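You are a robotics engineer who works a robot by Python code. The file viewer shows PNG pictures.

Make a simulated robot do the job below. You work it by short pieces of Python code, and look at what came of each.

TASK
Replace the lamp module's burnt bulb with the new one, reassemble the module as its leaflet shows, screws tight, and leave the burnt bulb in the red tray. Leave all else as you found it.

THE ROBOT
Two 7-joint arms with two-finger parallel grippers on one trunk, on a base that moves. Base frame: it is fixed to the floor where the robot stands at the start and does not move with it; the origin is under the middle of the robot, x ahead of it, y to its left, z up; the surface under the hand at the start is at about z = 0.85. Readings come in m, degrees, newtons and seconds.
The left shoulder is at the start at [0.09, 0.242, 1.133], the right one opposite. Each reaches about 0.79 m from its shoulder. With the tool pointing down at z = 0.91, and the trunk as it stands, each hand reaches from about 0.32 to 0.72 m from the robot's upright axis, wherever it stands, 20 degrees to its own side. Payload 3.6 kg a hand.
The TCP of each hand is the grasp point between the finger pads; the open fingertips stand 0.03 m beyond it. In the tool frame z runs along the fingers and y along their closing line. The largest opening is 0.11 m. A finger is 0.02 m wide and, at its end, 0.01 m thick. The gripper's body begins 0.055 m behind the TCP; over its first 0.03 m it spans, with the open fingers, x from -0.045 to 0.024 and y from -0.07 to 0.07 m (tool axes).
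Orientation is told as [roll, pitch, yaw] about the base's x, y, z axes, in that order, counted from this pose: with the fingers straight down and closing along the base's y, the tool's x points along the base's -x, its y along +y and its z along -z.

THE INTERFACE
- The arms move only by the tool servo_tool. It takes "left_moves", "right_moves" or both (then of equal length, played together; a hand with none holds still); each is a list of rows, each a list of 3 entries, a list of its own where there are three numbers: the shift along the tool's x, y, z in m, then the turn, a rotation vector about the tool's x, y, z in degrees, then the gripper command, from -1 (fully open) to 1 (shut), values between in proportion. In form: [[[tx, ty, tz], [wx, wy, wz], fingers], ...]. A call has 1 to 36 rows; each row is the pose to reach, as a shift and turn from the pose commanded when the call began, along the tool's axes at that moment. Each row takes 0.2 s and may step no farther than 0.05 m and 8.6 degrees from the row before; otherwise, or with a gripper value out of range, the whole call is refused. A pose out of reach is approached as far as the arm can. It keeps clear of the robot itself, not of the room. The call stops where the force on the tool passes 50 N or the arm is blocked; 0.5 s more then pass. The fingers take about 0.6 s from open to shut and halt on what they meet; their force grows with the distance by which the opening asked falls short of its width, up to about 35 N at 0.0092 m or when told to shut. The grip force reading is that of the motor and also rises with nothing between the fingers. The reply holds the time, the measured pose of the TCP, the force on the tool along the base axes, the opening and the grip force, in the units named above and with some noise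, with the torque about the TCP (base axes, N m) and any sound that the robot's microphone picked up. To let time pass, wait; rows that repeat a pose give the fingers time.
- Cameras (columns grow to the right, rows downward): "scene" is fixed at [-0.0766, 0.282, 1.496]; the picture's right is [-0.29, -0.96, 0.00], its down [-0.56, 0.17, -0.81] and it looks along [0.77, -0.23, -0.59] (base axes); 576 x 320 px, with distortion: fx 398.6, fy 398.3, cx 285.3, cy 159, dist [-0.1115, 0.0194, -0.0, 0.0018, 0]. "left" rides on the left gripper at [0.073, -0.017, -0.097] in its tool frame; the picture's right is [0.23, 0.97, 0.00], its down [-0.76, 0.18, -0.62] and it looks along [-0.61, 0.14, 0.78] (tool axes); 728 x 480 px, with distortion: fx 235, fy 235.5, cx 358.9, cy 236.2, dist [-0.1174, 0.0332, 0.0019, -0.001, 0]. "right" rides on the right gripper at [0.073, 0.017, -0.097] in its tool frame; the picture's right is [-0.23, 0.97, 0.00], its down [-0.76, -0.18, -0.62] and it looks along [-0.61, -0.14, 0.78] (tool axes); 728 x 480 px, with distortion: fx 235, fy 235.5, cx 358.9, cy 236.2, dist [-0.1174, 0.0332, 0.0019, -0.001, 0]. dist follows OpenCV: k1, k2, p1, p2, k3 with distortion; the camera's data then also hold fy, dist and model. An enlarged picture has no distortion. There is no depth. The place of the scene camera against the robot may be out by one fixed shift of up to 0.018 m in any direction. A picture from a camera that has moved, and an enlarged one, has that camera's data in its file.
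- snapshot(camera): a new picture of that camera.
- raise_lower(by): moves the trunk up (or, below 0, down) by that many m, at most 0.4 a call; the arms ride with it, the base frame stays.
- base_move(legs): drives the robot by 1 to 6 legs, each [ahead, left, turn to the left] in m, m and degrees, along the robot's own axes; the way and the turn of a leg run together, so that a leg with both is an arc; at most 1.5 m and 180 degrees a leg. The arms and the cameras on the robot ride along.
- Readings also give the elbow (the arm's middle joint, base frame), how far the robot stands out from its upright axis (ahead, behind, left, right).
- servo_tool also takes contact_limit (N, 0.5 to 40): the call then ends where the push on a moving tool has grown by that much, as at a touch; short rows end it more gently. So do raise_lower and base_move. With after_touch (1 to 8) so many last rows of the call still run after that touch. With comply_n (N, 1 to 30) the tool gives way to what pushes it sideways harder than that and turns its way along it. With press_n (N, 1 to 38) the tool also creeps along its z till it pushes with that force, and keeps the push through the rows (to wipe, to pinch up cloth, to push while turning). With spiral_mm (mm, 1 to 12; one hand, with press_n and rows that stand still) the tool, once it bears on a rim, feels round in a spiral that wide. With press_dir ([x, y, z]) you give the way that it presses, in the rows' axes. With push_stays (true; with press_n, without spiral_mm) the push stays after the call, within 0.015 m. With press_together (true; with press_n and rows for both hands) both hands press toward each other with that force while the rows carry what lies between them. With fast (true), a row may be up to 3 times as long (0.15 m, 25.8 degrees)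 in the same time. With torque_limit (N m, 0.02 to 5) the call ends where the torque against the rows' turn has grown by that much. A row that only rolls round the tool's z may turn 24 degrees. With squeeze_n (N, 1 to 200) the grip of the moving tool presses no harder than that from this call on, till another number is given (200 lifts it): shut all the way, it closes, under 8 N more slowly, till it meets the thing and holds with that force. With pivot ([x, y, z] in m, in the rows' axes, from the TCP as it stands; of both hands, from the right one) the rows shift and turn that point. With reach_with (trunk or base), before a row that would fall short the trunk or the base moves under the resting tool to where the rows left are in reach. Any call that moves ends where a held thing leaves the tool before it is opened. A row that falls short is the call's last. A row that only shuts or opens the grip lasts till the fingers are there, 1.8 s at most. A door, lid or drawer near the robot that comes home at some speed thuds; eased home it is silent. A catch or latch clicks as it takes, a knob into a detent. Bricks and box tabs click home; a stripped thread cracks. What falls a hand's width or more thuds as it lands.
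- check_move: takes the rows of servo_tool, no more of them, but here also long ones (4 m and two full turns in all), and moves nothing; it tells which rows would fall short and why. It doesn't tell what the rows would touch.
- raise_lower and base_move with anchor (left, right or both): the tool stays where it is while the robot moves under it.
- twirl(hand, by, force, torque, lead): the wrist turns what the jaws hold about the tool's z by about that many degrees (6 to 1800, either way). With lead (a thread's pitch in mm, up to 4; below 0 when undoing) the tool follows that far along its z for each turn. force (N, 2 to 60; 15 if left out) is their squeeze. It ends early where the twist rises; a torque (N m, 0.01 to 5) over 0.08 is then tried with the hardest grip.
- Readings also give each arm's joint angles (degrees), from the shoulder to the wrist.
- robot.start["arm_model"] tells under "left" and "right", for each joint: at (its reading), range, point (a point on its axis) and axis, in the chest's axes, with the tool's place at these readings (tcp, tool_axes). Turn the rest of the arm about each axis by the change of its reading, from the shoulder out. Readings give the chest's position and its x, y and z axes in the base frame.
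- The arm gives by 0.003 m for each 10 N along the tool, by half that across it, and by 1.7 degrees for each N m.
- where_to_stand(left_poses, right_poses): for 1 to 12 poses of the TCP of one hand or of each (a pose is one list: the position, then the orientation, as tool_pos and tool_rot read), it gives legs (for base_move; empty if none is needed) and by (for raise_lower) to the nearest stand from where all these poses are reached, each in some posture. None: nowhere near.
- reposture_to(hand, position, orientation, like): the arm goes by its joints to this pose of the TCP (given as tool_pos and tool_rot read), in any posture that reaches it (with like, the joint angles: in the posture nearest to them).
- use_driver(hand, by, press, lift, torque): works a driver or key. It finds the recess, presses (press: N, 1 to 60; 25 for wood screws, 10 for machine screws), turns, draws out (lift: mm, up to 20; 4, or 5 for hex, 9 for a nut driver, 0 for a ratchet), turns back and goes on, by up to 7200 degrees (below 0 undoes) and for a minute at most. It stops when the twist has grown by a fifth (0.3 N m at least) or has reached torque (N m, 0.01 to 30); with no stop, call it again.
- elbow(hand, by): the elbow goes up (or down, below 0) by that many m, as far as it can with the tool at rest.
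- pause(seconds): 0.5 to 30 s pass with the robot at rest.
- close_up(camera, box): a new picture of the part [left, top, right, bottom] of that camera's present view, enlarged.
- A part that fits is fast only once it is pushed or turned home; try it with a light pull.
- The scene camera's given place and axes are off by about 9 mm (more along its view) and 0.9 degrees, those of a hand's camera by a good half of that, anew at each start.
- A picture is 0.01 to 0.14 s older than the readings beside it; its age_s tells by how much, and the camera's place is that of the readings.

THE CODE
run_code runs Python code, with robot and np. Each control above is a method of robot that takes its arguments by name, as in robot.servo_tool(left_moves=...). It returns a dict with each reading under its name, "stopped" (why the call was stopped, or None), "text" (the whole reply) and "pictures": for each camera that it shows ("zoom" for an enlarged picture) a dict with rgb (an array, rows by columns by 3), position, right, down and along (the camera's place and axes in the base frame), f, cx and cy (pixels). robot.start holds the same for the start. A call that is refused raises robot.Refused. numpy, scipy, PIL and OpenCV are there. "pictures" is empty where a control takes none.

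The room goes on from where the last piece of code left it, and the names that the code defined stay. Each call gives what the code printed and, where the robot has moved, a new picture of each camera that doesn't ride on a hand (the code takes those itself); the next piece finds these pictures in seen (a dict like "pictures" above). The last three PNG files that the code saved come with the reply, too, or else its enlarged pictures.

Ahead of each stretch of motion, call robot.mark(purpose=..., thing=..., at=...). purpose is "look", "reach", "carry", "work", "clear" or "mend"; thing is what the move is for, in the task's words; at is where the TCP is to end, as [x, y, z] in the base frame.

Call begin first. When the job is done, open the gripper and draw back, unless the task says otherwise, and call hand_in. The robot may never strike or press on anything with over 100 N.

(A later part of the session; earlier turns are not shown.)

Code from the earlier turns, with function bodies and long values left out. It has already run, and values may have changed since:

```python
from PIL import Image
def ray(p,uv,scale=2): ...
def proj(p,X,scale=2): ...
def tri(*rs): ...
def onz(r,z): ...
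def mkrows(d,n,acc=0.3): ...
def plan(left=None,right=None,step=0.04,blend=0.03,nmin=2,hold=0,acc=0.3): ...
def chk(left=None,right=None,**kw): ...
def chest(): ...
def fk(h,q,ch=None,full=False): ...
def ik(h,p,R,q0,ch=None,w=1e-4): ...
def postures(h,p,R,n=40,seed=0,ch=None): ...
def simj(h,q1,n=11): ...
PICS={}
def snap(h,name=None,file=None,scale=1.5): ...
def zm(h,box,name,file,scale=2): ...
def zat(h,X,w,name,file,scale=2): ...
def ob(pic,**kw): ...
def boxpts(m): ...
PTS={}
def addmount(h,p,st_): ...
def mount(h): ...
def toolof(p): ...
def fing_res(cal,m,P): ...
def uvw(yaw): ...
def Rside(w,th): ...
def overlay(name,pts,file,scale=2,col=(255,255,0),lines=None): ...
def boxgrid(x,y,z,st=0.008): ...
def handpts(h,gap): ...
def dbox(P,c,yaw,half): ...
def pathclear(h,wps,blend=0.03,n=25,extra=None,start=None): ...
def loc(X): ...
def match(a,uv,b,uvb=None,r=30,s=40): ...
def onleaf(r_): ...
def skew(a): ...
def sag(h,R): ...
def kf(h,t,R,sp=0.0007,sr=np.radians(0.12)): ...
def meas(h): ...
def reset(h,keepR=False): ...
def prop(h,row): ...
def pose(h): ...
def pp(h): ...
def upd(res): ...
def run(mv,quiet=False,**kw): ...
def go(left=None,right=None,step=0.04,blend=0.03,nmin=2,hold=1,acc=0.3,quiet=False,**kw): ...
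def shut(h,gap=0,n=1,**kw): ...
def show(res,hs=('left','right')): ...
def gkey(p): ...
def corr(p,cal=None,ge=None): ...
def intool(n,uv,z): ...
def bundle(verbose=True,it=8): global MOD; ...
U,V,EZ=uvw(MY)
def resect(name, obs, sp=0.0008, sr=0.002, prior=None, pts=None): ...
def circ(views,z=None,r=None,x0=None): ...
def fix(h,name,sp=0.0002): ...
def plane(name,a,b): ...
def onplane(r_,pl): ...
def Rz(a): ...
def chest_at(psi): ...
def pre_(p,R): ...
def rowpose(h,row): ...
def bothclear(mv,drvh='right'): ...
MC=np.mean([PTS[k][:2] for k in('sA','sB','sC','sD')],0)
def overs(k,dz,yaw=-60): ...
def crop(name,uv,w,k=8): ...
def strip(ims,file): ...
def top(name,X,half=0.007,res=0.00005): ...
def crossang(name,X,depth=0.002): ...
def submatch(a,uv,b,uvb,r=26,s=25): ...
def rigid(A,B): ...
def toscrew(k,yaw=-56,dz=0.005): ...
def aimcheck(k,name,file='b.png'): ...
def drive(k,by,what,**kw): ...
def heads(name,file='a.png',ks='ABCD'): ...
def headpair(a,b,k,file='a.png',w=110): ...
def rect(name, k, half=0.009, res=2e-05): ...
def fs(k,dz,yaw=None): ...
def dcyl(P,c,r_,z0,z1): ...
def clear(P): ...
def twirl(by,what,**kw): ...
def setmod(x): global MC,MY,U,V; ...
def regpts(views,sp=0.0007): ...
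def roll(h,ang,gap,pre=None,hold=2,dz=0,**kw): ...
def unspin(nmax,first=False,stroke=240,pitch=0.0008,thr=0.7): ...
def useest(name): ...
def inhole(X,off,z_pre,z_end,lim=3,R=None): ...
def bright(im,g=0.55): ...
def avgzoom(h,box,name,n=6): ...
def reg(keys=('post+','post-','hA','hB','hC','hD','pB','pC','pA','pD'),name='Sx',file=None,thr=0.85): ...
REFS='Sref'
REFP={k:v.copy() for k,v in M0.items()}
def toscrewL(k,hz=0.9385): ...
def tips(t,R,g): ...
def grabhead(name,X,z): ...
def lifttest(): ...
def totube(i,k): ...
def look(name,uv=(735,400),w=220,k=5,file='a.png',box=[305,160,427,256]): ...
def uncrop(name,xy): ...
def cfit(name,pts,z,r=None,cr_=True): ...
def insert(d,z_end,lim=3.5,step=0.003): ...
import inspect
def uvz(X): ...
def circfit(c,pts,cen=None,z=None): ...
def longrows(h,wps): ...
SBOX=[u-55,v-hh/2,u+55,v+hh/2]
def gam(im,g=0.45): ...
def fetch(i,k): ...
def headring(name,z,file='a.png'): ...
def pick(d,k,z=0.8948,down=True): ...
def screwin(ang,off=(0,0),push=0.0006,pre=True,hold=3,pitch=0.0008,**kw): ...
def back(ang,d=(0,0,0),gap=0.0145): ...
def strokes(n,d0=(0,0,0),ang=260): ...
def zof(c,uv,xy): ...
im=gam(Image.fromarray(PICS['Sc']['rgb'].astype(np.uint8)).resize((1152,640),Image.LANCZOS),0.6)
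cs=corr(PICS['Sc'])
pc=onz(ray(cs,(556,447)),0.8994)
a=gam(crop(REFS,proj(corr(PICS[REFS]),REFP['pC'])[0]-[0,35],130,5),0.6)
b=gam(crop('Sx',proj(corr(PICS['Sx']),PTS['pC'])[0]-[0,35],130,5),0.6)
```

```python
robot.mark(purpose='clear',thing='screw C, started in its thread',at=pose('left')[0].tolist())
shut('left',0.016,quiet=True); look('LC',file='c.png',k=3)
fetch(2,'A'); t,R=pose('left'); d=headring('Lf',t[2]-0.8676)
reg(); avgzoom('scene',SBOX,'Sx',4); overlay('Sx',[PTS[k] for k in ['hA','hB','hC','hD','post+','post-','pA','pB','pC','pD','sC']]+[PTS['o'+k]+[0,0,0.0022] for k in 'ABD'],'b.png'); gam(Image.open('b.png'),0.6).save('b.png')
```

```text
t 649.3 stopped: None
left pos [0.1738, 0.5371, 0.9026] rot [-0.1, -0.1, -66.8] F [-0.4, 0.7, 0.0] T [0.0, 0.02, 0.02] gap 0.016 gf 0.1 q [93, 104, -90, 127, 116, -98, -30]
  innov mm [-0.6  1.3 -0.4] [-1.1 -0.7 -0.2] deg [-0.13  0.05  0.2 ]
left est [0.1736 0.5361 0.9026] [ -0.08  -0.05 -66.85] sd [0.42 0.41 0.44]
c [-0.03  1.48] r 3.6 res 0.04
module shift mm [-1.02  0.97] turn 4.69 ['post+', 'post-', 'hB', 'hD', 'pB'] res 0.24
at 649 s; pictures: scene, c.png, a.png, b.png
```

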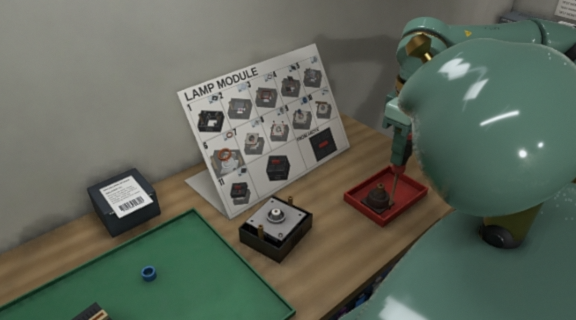

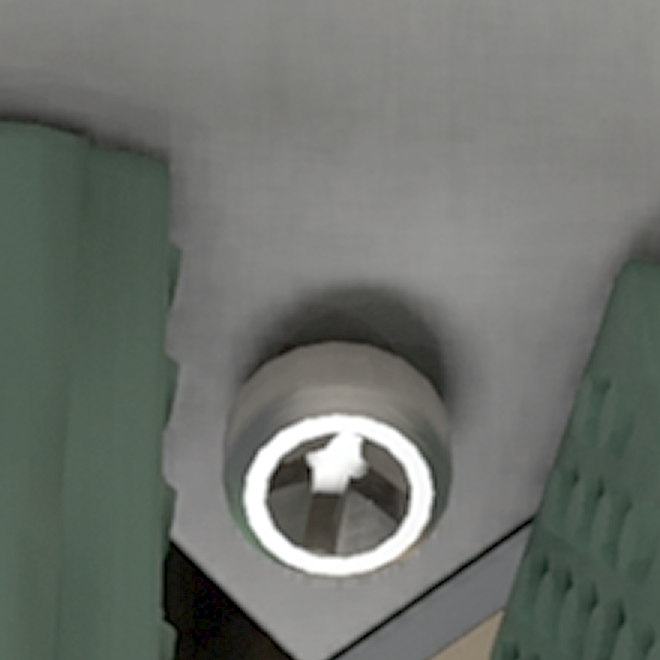

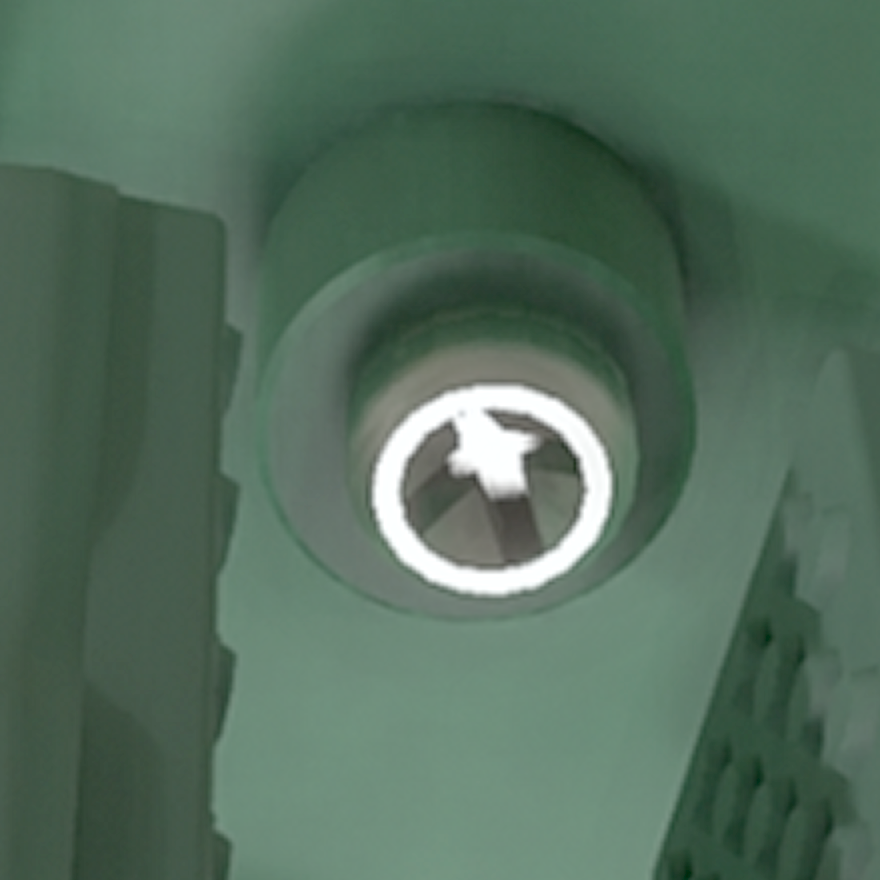

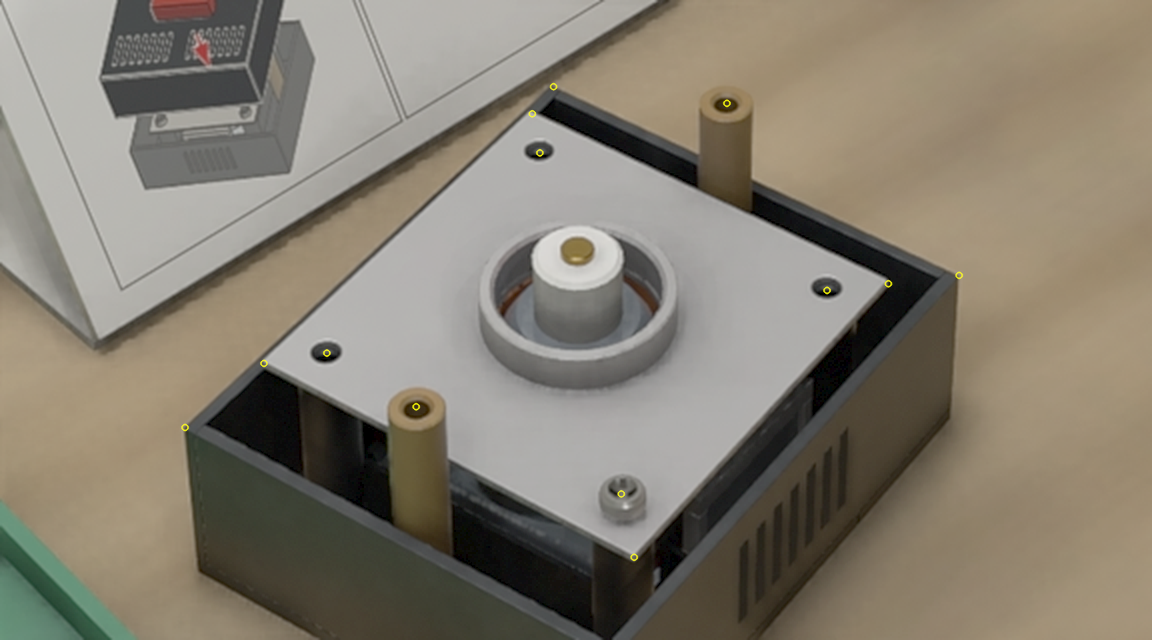

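```python
pick((0.2,1.3),'A',z=0.8949)
```

```text
F [0.2, -0.3, -0.4]
gap 0.0071 27.0 [0.1742, 0.536, 0.895]
t 657.6 stopped: None
left pos [0.5512, 0.1176, 0.9414] rot [-0.1, -0.1, 63.7] F [0.51, 0.24, -0.25] T [-0.02, 0.02, 0.02] gap 0.0071 gf 26.9 q [106, -2, -96, 60, 129, -104, 143]
  innov mm [-1.9 -1.6 -0.1] [ 0.7 -0.8 -1.3] deg [ 0.05 -0.13 -0.3 ]
left est [0.5522 0.118  0.941 ] [-0.08 -0.13 63.76] sd [0.39 0.38 0.41]
0.0071
at 658 s; pictures: scene, b.png, a.png
```

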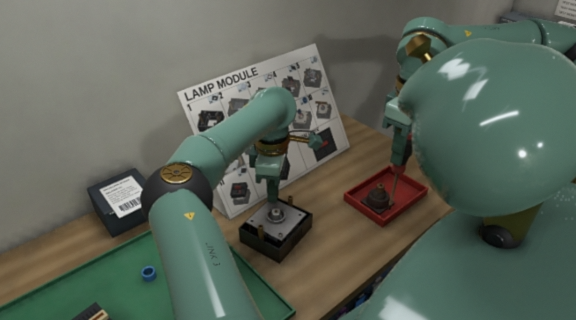

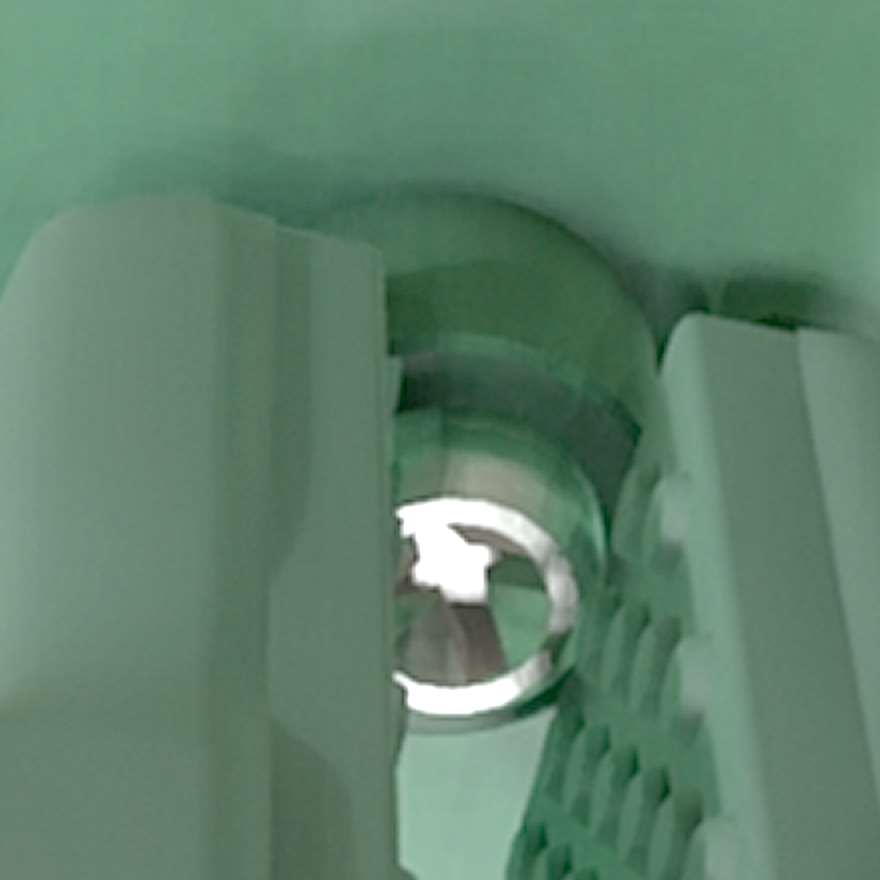

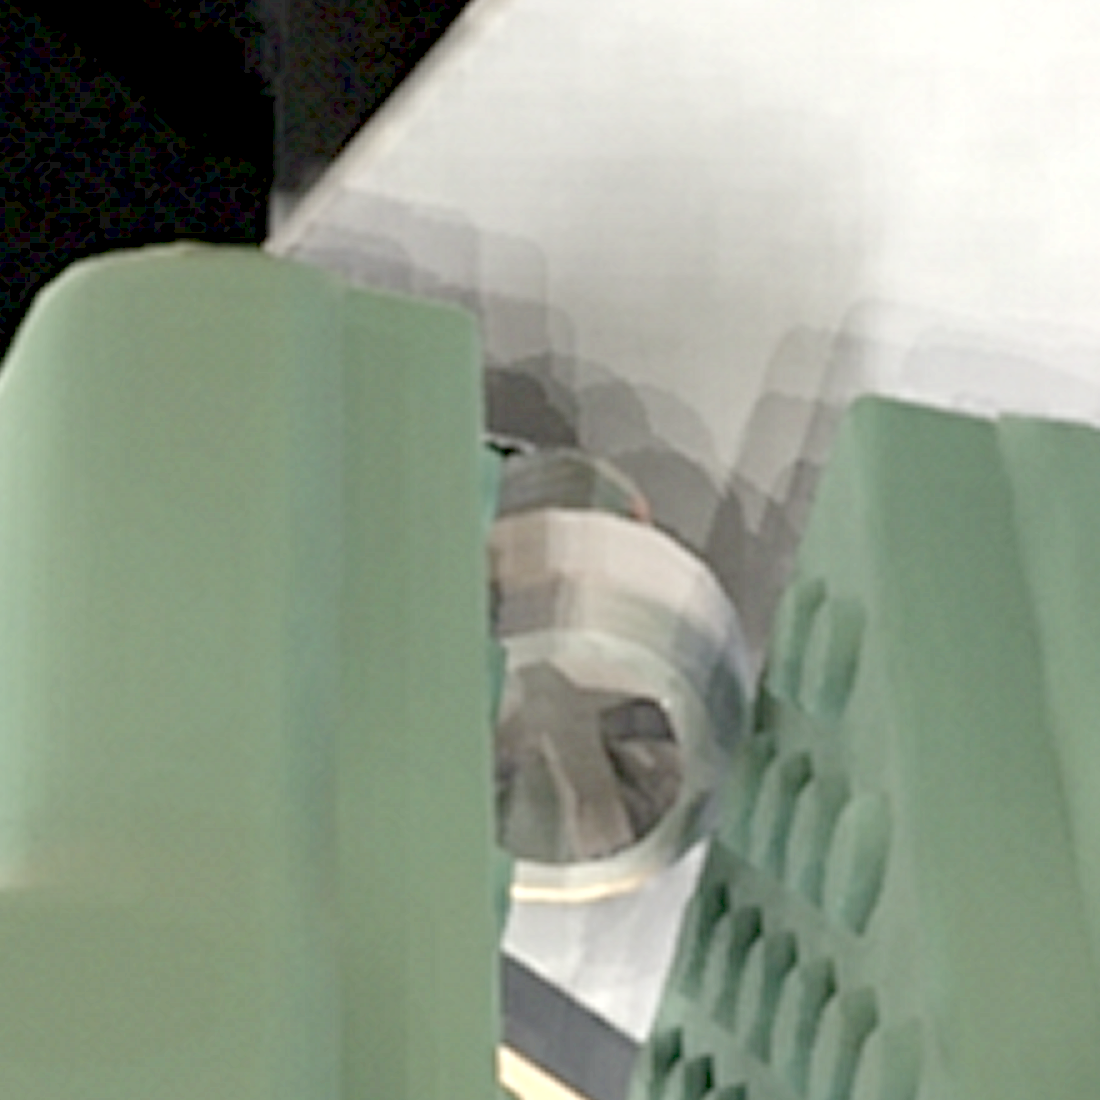

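```python
avgzoom('left',[182,100,546,340],'L78',3); useest('L78'); ks=['hA','hB','hC','hD','post+','post-','pA','pB','pC','pD','sC']; overlay('L78',[PTS[k] for k in ks]+[PTS['o'+k]+[0,0,0.0022] for k in 'ABD'],'a.png'); gam(Image.open('a.png'),0.6).save('a.png')
t,R=pose('left')
a=cfit('Lh',[(486,441),(500,441),(515,445),(528,451)],t[2]-0.899,2.78)
h=cfit('Lh',[(500,645),(560,630),(630,648),(690,695),(716,770),(695,840),(640,885),(570,902),(510,895)],0.0268)
e=cfit('Lh',[(497,465),(520,453),(560,449),(605,463),(637,492),(650,522)],0.0382,2.36)
print('pred hole',(R.T@(PTS['oA']-t))[:2]*1000)
```

```text
c [-2.45 -1.31] r 2.78 res 0.02
c [ 0.16 -0.17] r 3.67 res 0.09
c [ 0.13 -0.05] r 2.36 res 0.06
pred hole [-1.3265 -0.2223]
at 658 s; pictures: a.png
```

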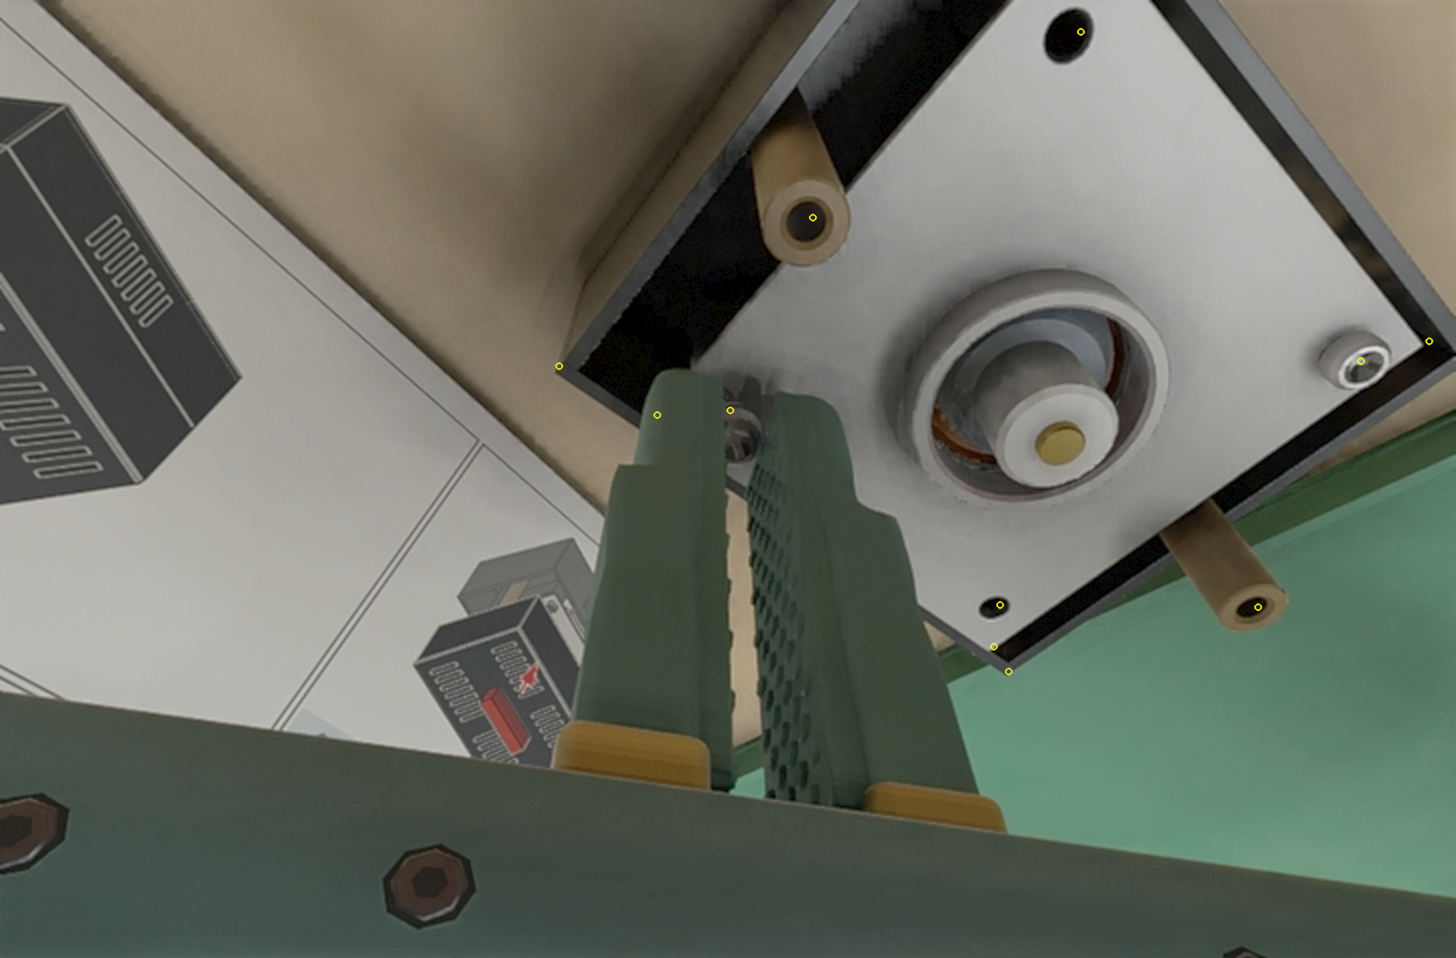

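```python
c=resect('L78',{'hA':(556,373),'hD':(1006,676),'post+':(806,220),'post-':(1252,608)},prior=pose('left'),sp=0.0012)
print('standoff in tool',(c['tR'].T@(PTS['oA']-c['tt']))[:2]*1000)
B_=onz(ray(c,(1069,36)),0.8992); D_=onz(ray(c,(994,607)),0.8992); mid=0.5*(B_+D_); w=(D_-B_)/2; A_=mid+np.array([w[1],-w[0],0])
print(np.linalg.norm(w)*2,uvz(B_),uvz(D_),uvz(A_),'plate hole in tool',(c['tR'].T@(A_-c['tt']))[:2]*1000, 'C head',uvz(onz(ray(c,(1362,366)),0.904)))
```

```text
L78 err mm [-1.3  0.1  0.7] deg [-0.17  0.17  0.03] res 1.8 tcp [0.5514 0.1176 0.9409] [-0.07 -0.03 63.7 ]
standoff in tool [-2.1587 -0.7401]
0.10202838058428991 [ 36.3641 -35.7372   0.8992] [-35.939   36.2492   0.8992] [36.2057 36.4076  0.8992] plate hole in tool [-2.3785 -1.2682] C head [-36.3283 -36.3329   0.904 ]
at 658 s; pictures: none, as the robot has not moved
```

```python
res=insert((-2.45,-1.0),0.931,lim=3,step=0.002); look('Lh2',file='a.png',k=4); pp('left')
```

```text
t 659.5 stopped: stopped in row 7 (left hand): the force on the tool changed by as much as was asked; the commanded pose now lies on the row's line, as far along as the tool got
left pos [0.5535, 0.119, 0.9337] rot [-0.1, -0.1, 63.7] F [-1.1, -0.5, -1.1] T [-0.01, 0.05, -0.03] gap 0.0078 gf 28.6 q [105, -3, -96, 60, 128, -104, 142]
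  | stopped in row 7 (left hand): the force on the tool changed by as much as was asked; the commanded pose now lies on the row's line, as far along as the tool got
left est [0.5538 0.1196 0.9346] [-0.11 -0.17 63.74] sd [0.49 0.49 0.49]
left est [0.5538 0.1196 0.9346] [-0.11 -0.17 63.74] sd [0.49 0.49 0.49]
at 660 s; pictures: scene, a.png
```

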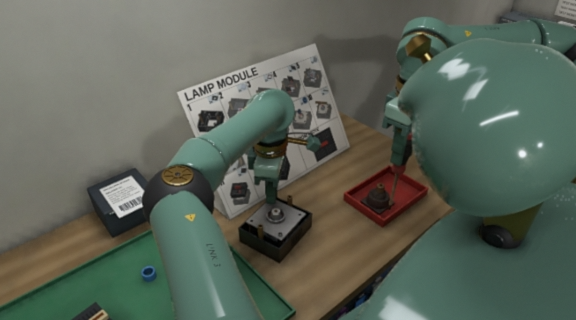

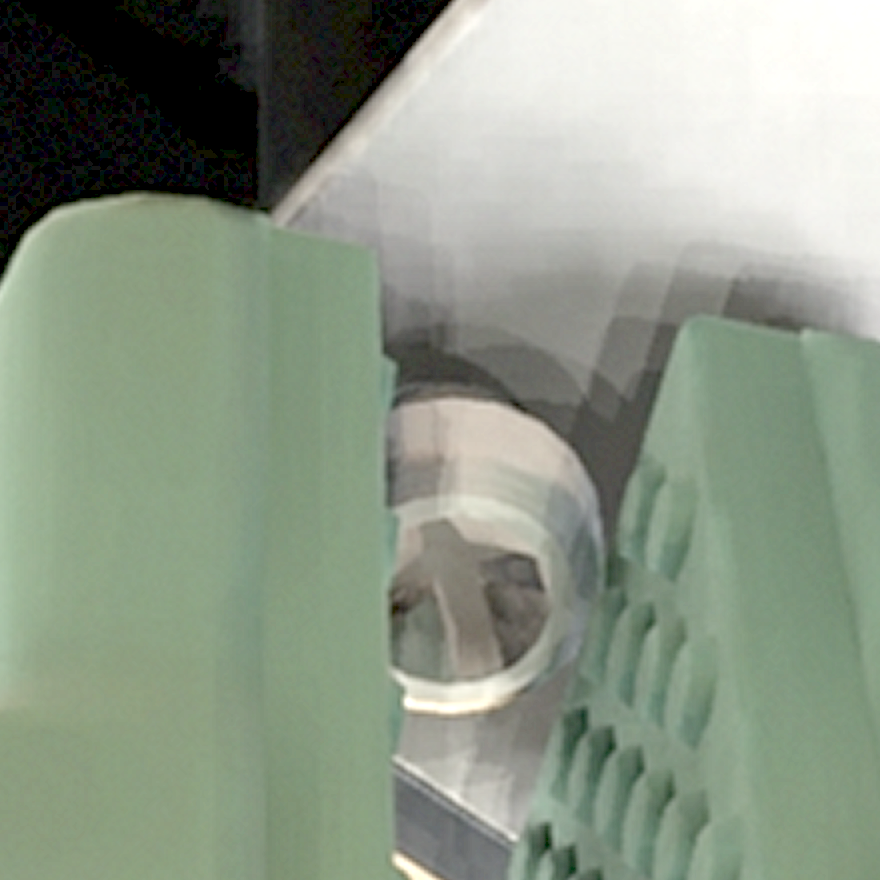

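```python
robot.mark(purpose='work',thing='screw A, turn it in by hand',at=[*PTS['oA'][:2],0.9318])
res=screwin(260,off=(0.2,0),push=0.0009,pre=False)
if not res['stopped']: strokes(2,(0.2,0,0))
look('Lh2',file='a.png',k=4); reg(file='b.png')
```

```text
in 260 t 663.0 z 0.9331 pos [0.5533, 0.1197, 0.934] yaw 163.5 F [1.65, -0.85, 4.19] T [-0.04, -0.06, -0.03] gap 0.0078 gf 28.9 []
in 260 t 670.7 z 0.9325 pos [0.5533, 0.1187, 0.9319] yaw 163.7 F [0.09, 0.22, -0.27] T [-0.05, -0.01, 0.03] gap 0.0081 gf 17.0 []
in 260 t 678.0 z 0.932 pos [0.5546, 0.1209, 0.9326] yaw 163.8 F [-0.21, 0.35, 2.05] T [0.02, 0.08, 0.01] gap 0.0079 gf 12.7 []
module shift mm [-0.17  2.69] turn 3.7 ['post+', 'post-', 'hB', 'pB', 'pC', 'pD'] res 0.09
at 678 s; pictures: scene, a.png, b.png
```

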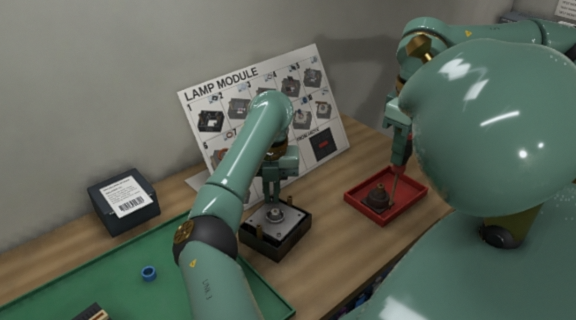

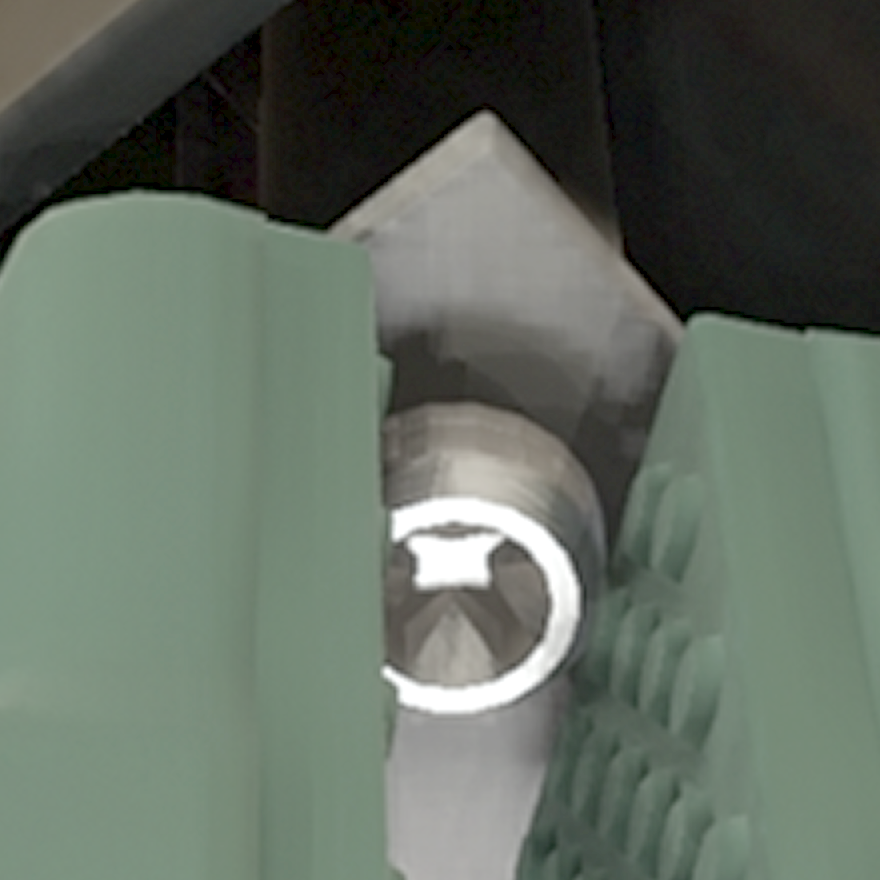

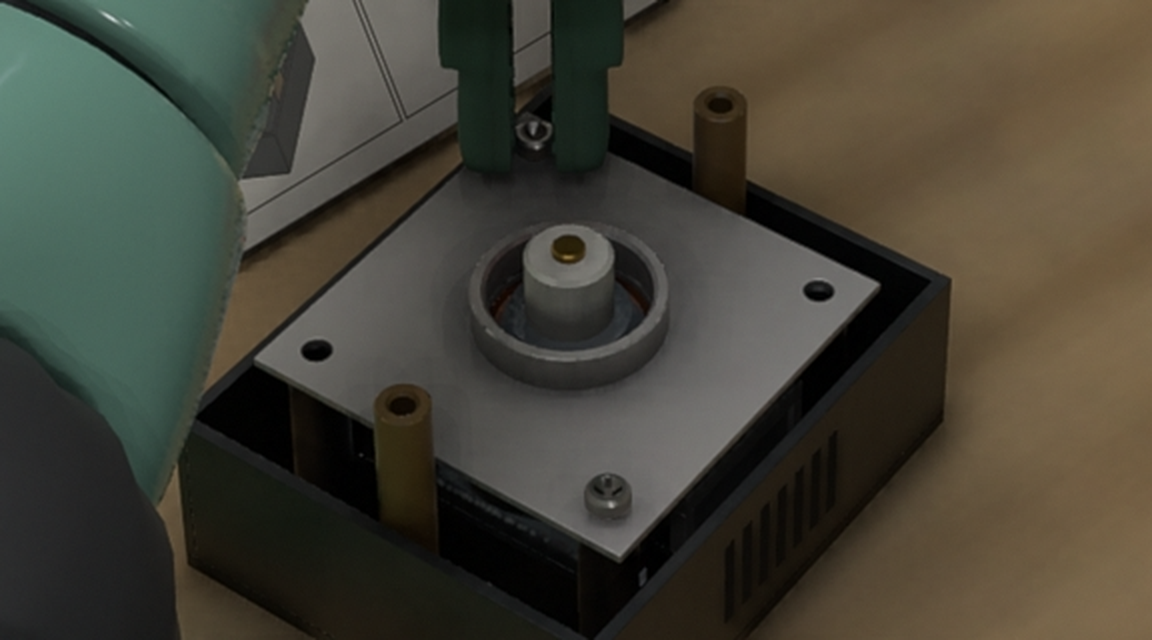

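```python
cs=corr(PICS['Sx']); print(zof(cs,(533,131),PTS['sA']),zof(cs,(608,489),PTS['sC']))
def headviews(ks,file='a.png',nm='Sv'):
    avgzoom('scene',[258,190,354,243.33],nm,1)
    ims=[]
    for k in ks:
        u,v=proj(corr(PICS['S0']),PTS['s'+k],1)[0]; avgzoom('scene',[u-48,v-26.67,u+48,v+26.67],nm+k,6); uv=proj(corr(PICS[nm+k]),PTS['s'+k])[0]
        im=gam(crop(nm+k,uv,110,4),0.6); d=ImageDraw.Draw(im); d.line([0,220,30,220],fill='yellow'); d.line([410,220,440,220],fill='yellow'); d.line([220,0,220,30],fill='yellow'); d.line([220,410,220,440],fill='yellow'); ims.append(im)
    strip(ims,file)
from PIL import ImageDraw
headviews('AC')
```

```text
(np.float64(0.90535), np.float64(0.24)) (np.float64(0.90435), np.float64(0.32))
at 678 s; pictures: a.png
```

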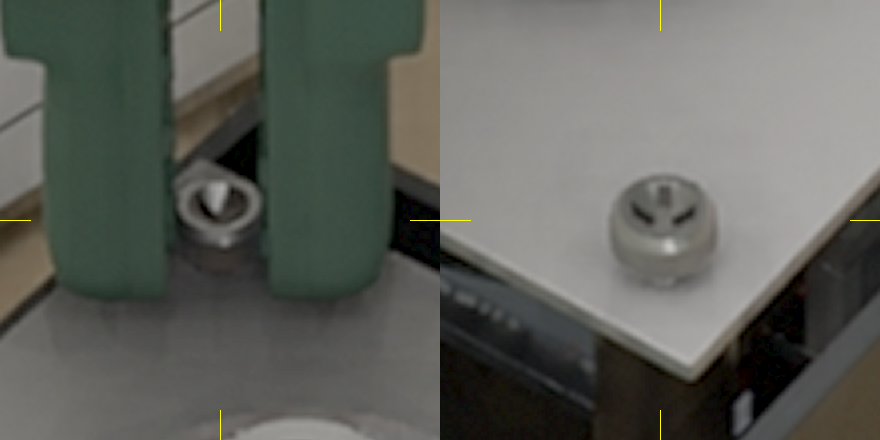

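```python
strokes(1); reg(); headviews('AC',file='c.png')
robot.mark(purpose='clear',thing='screw A, started in its thread',at=pose('left')[0].tolist())
shut('left',0.016,quiet=True)
fetch(1,'D'); t,R=pose('left'); d=headring('Lf',t[2]-0.8676)
reg(); headviews('ABCD',file='b.png')
```

```text
in 260 t 685.1 z 0.9314 pos [0.5546, 0.1204, 0.9309] yaw 164.0 F [0.73, 0.23, 0.58] T [0.01, -0.05, -0.02] gap 0.008 gf 15.3 []
module shift mm [0.03 3.07] turn 3.71 ['pB', 'pC', 'pD'] res 0.17
t 691.0 stopped: None
left pos [0.188, 0.502, 0.9022] rot [-0.1, -0.1, -66.8] F [0.7, 0.1, 0.0] T [-0.02, 0.01, -0.01] gap 0.016 gf 0.1 q [88, 101, -86, 132, 116, -98, -22]
  innov mm [-0.9 -0.6 -0.8] [-0.8 -0.1 -0.6] deg [-0.13  0.05  0.2 ]
left est [0.1879 0.502  0.9022] [ -0.06  -0.08 -66.86] sd [0.42 0.42 0.44]
c [0.77 1.63] r 3.58 res 0.07
module shift mm [0.11 3.55] turn 2.81 ['post+', 'post-', 'hB', 'hD', 'pA'] res 0.17
at 691 s; pictures: scene, c.png, a.png, b.png
```

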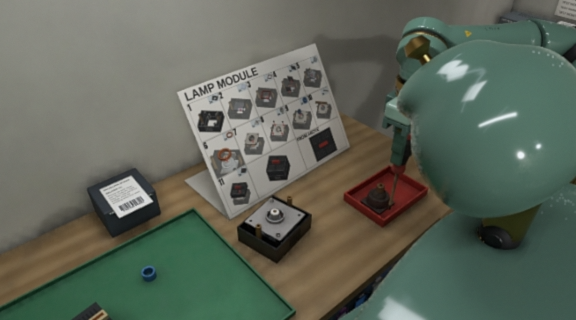

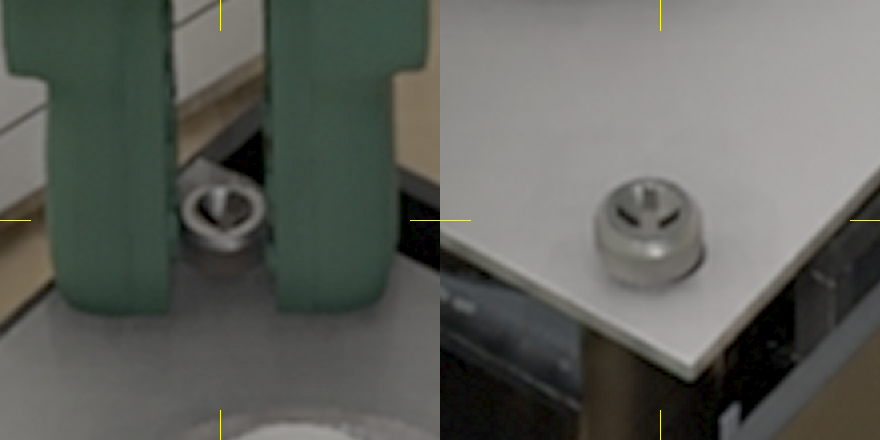

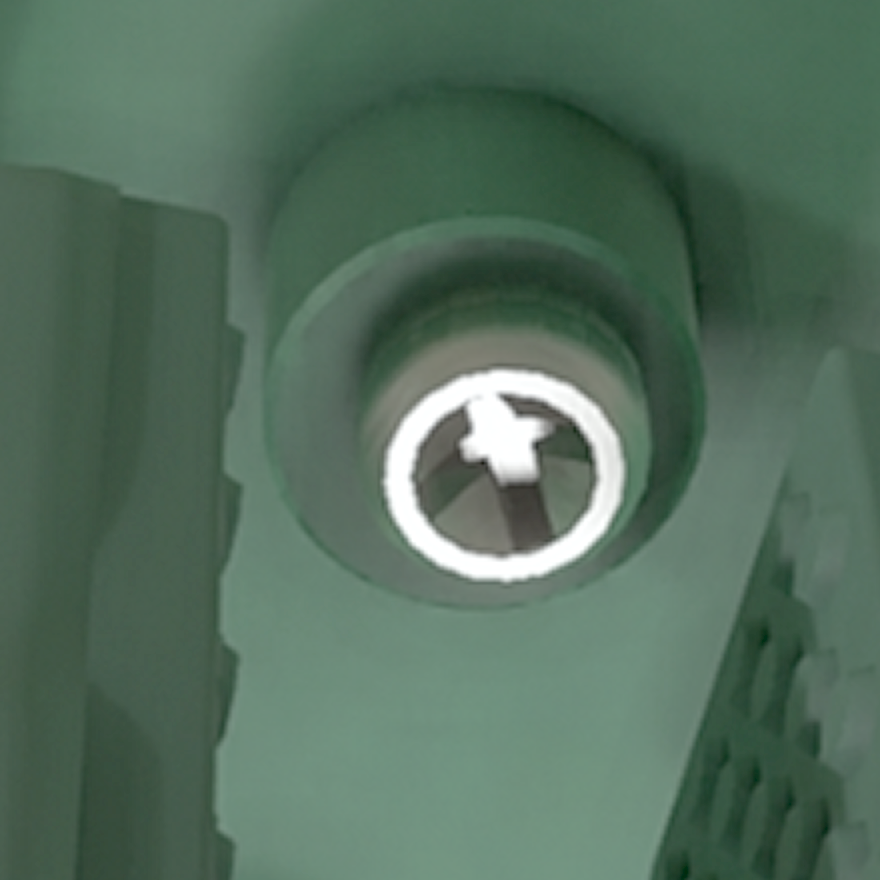

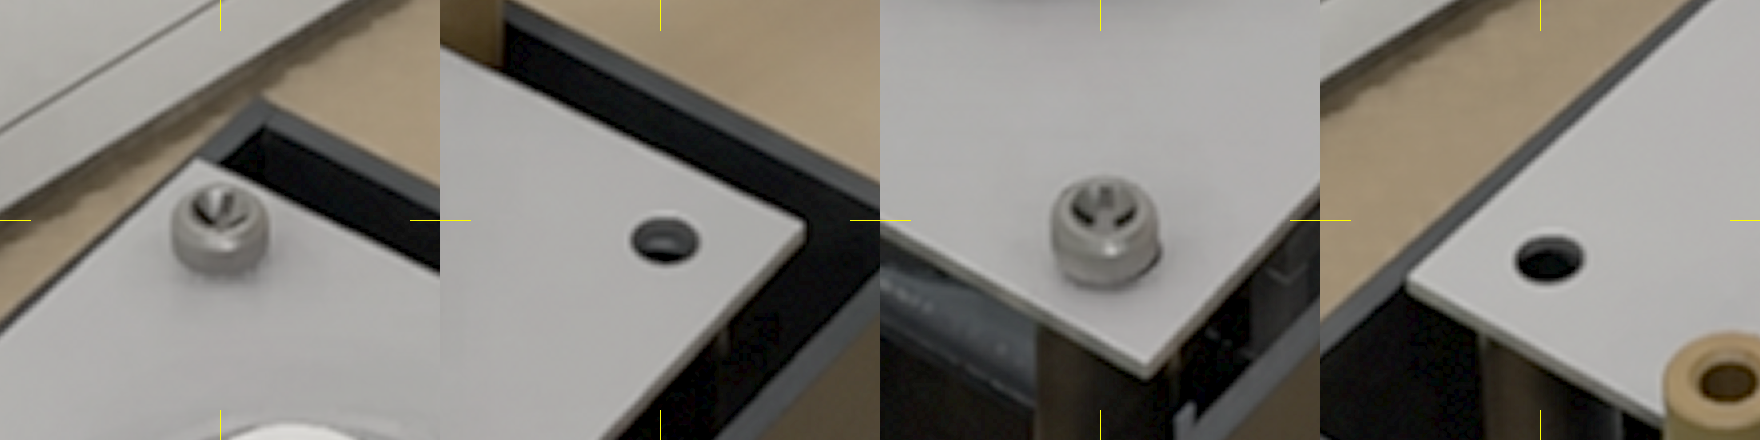

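```python
avgzoom('scene',SBOX,'Sx',6); overlay('Sx',[PTS[k] for k in ['hA','hB','hC','hD','post+','post-','pA','pB','pC','pD','sC','sA']]+[PTS['o'+k]+[0,0,0.0022] for k in 'BD'],'b.png'); gam(Image.open('b.png'),0.6).save('b.png')
p=snap('right','R80') if 'name' in inspect.signature(snap).parameters else None
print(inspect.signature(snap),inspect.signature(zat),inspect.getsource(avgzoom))
p=zat('right',np.r_[MC,0.895],122,'R81',None); useest('R81'); overlay('R81',[PTS[k] for k in ['hA','hB','hC','hD','post+','post-','pA','pB','pC','pD','sC','sA']],'a.png'); gam(Image.open('a.png'),0.6).save('a.png')
```

```text
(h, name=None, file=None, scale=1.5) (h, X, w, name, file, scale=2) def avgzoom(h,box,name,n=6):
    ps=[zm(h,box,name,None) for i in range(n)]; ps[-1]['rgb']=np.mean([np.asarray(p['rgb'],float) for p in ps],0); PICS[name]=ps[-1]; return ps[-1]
at 691 s; pictures: b.png, a.png
```

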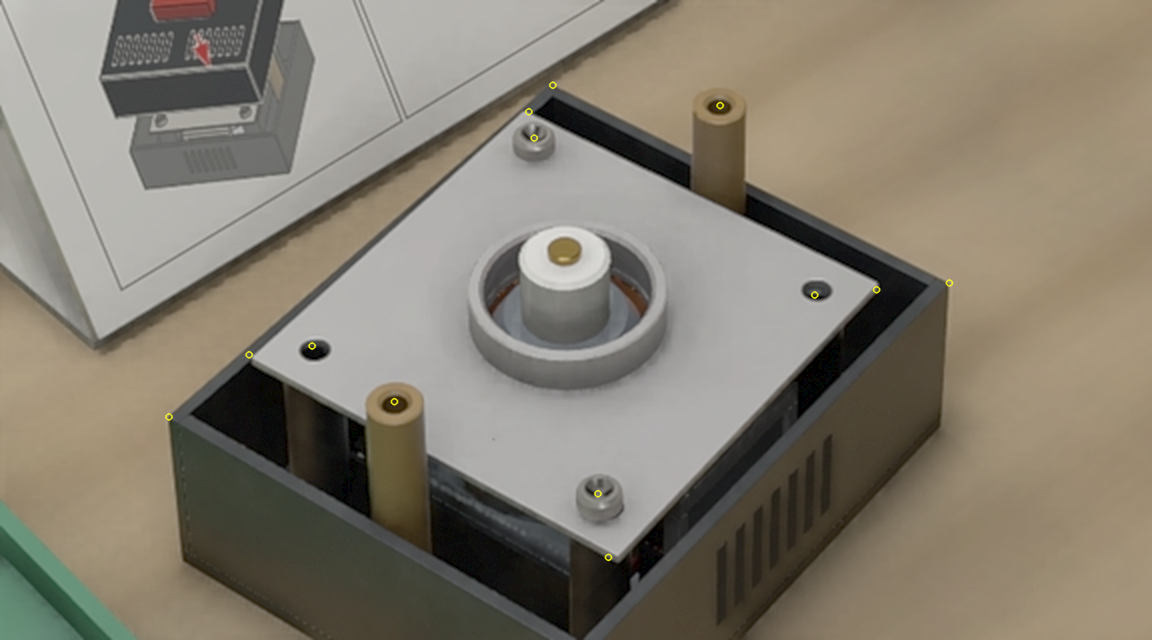

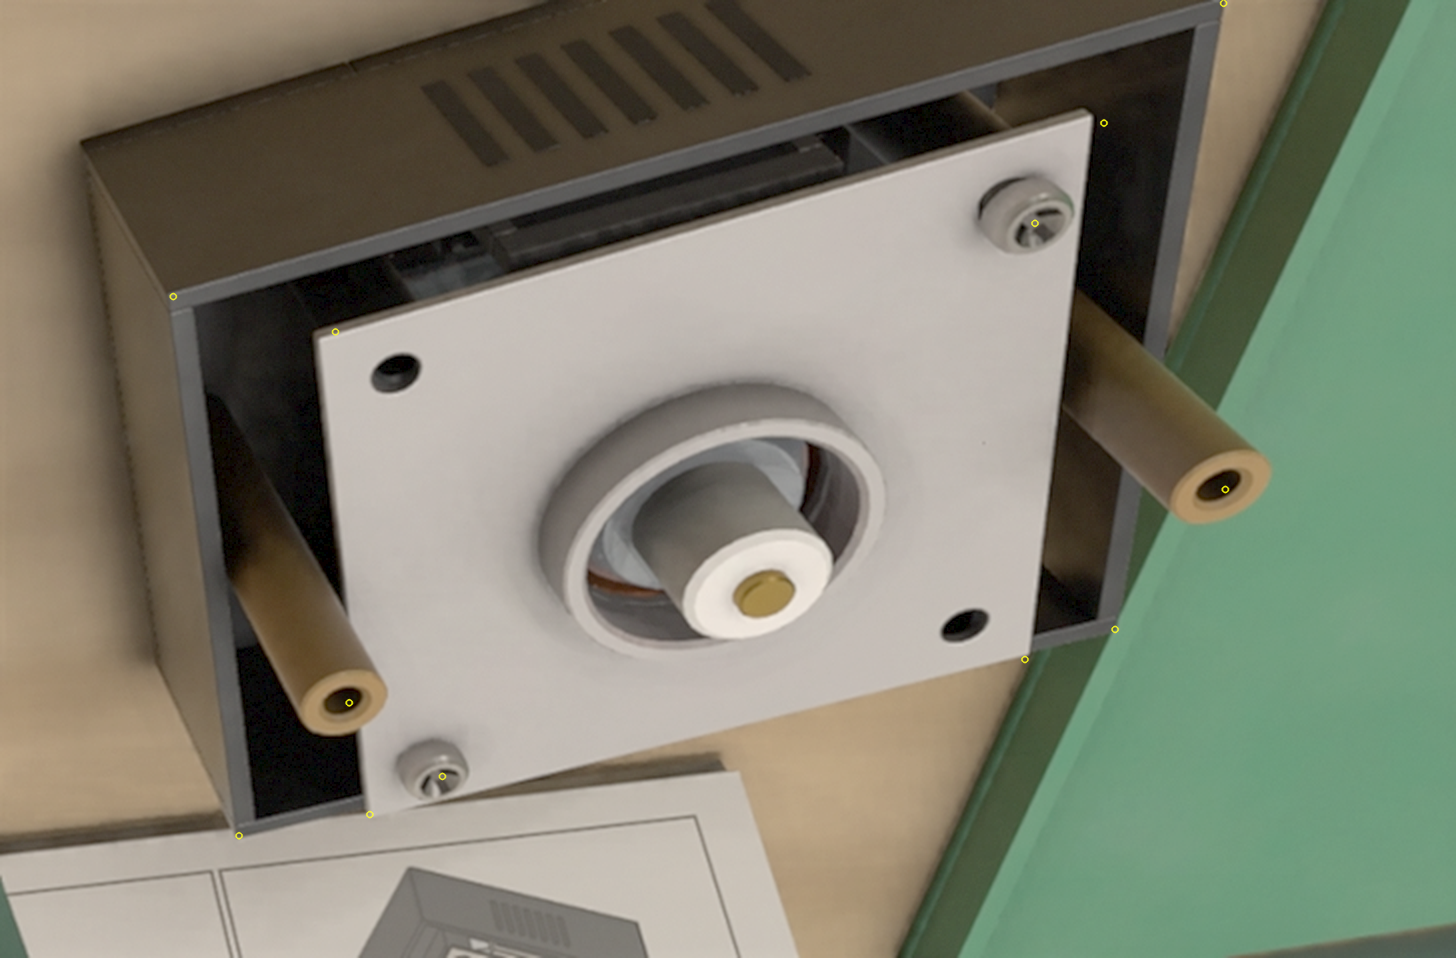

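```python
regpts({'R81':{'post+':(343,701),'post-':(1220,485),'hB':(168,297),'hA':(235,835),'hC':(1221,3),'hD':(1112,627)},'Sx':{'post+':(719,105),'post-':(395,402),'hB':(949,283),'hD':(169,417),'hA':(553,86)}},sp=0.001)
cr=corr(PICS['R81']); cs=corr(PICS['Sx'])
for k,a,b in [('holeB',(396,372),(817,290)),('holeD',(965,624),(315,350)),('pB',(319,338),(879,287)),('pC',(1093,118),(617,556)),('pD',(1030,655),(252,357)),('pA',(366,814),(527,113)),('headA',(438,781),(534,134)),('headC',(1040,225),(599,490)),('tip',(766,595),(564,249))]:
    X,e=tri(ray(cr,a),ray(cs,b)); print(k,uvz(X),e)
print({k:uvz(PTS[k]) for k in ['pA','pB','pC','pD']})
```

```text
module shift [-0.05  3.5 ] turn 2.89 max res 1.4
right est [ 0.439  -0.1041  1.0783] [-0.08 -0.23 29.85] sd [0.19 0.19 0.19]
holeB [ 37.3492 -35.6522   0.8996] [np.float64(0.1), np.float64(0.1)]
holeD [-36.407   34.6658   0.8997] [np.float64(0.0), np.float64(0.0)]
pB [ 46.3073 -44.4641   0.8991] [np.float64(0.3), np.float64(0.3)]
pC [-43.6402 -46.126    0.8997] [np.float64(0.1), np.float64(0.1)]
pD [-45.4762  43.3893   0.9   ] [np.float64(0.1), np.float64(0.1)]
pA [44.9332 45.1081  0.8991] [np.float64(0.1), np.float64(0.1)]
headA [36.1978 36.2315  0.9042] [np.float64(0.0), np.float64(0.0)]
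headC [-36.1375 -36.2212   0.9048] [np.float64(0.0), np.float64(0.0)]
tip [ 0.0937 -0.0087  0.9191] [np.float64(0.1), np.float64(0.1)]
{'pA': array([45.0229, 44.7347,  0.8995]), 'pB': array([ 44.9611, -44.9625,   0.8994]), 'pC': array([-44.6116, -45.0349,   0.8994]), 'pD': array([-44.9087,  44.6274,   0.8992])}
at 691 s; pictures: none, as the robot has not moved
```

```python
PTS['oD0']=PTS['oD'].copy()
PTS['oD']=PTS['oD0']+(-0.0004*U-0.0013*V)
pick((0.95,1.45),'D',z=0.8947)
PTS['oD']=PTS['oD0'].copy()
avgzoom('left',[182,100,546,340],'L82',3); useest('L82'); ks=['hA','hB','hC','hD','post+','post-','sC','sA']; overlay('L82',[PTS[k] for k in ks]+[PTS['o'+k]+[0,0,0.0022] for k in 'BD'],'b.png'); gam(Image.open('b.png'),0.6).save('b.png')
```

```text
F [1.0, 0.0, -0.4]
gap 0.008 12.8 [0.1885, 0.5038, 0.8948]
t 699.3 stopped: None
left pos [0.5117, 0.1781, 0.9415] rot [0.3, 0.2, 63.6] F [0.31, 0.02, 0.02] T [0.04, -0.02, 0.0] gap 0.008 gf 13.7 q [107, 12, -97, 80, 128, -102, 146]
  innov mm [1.5 0.4 0. ] [ 1.1 -0.3 -0.6] deg [-0.05  0.36 -0.4 ]
left est [0.5111 0.1778 0.9412] [ 0.18  0.13 63.8 ] sd [0.38 0.38 0.39]
0.008
at 699 s; pictures: scene, a.png, b.png
```

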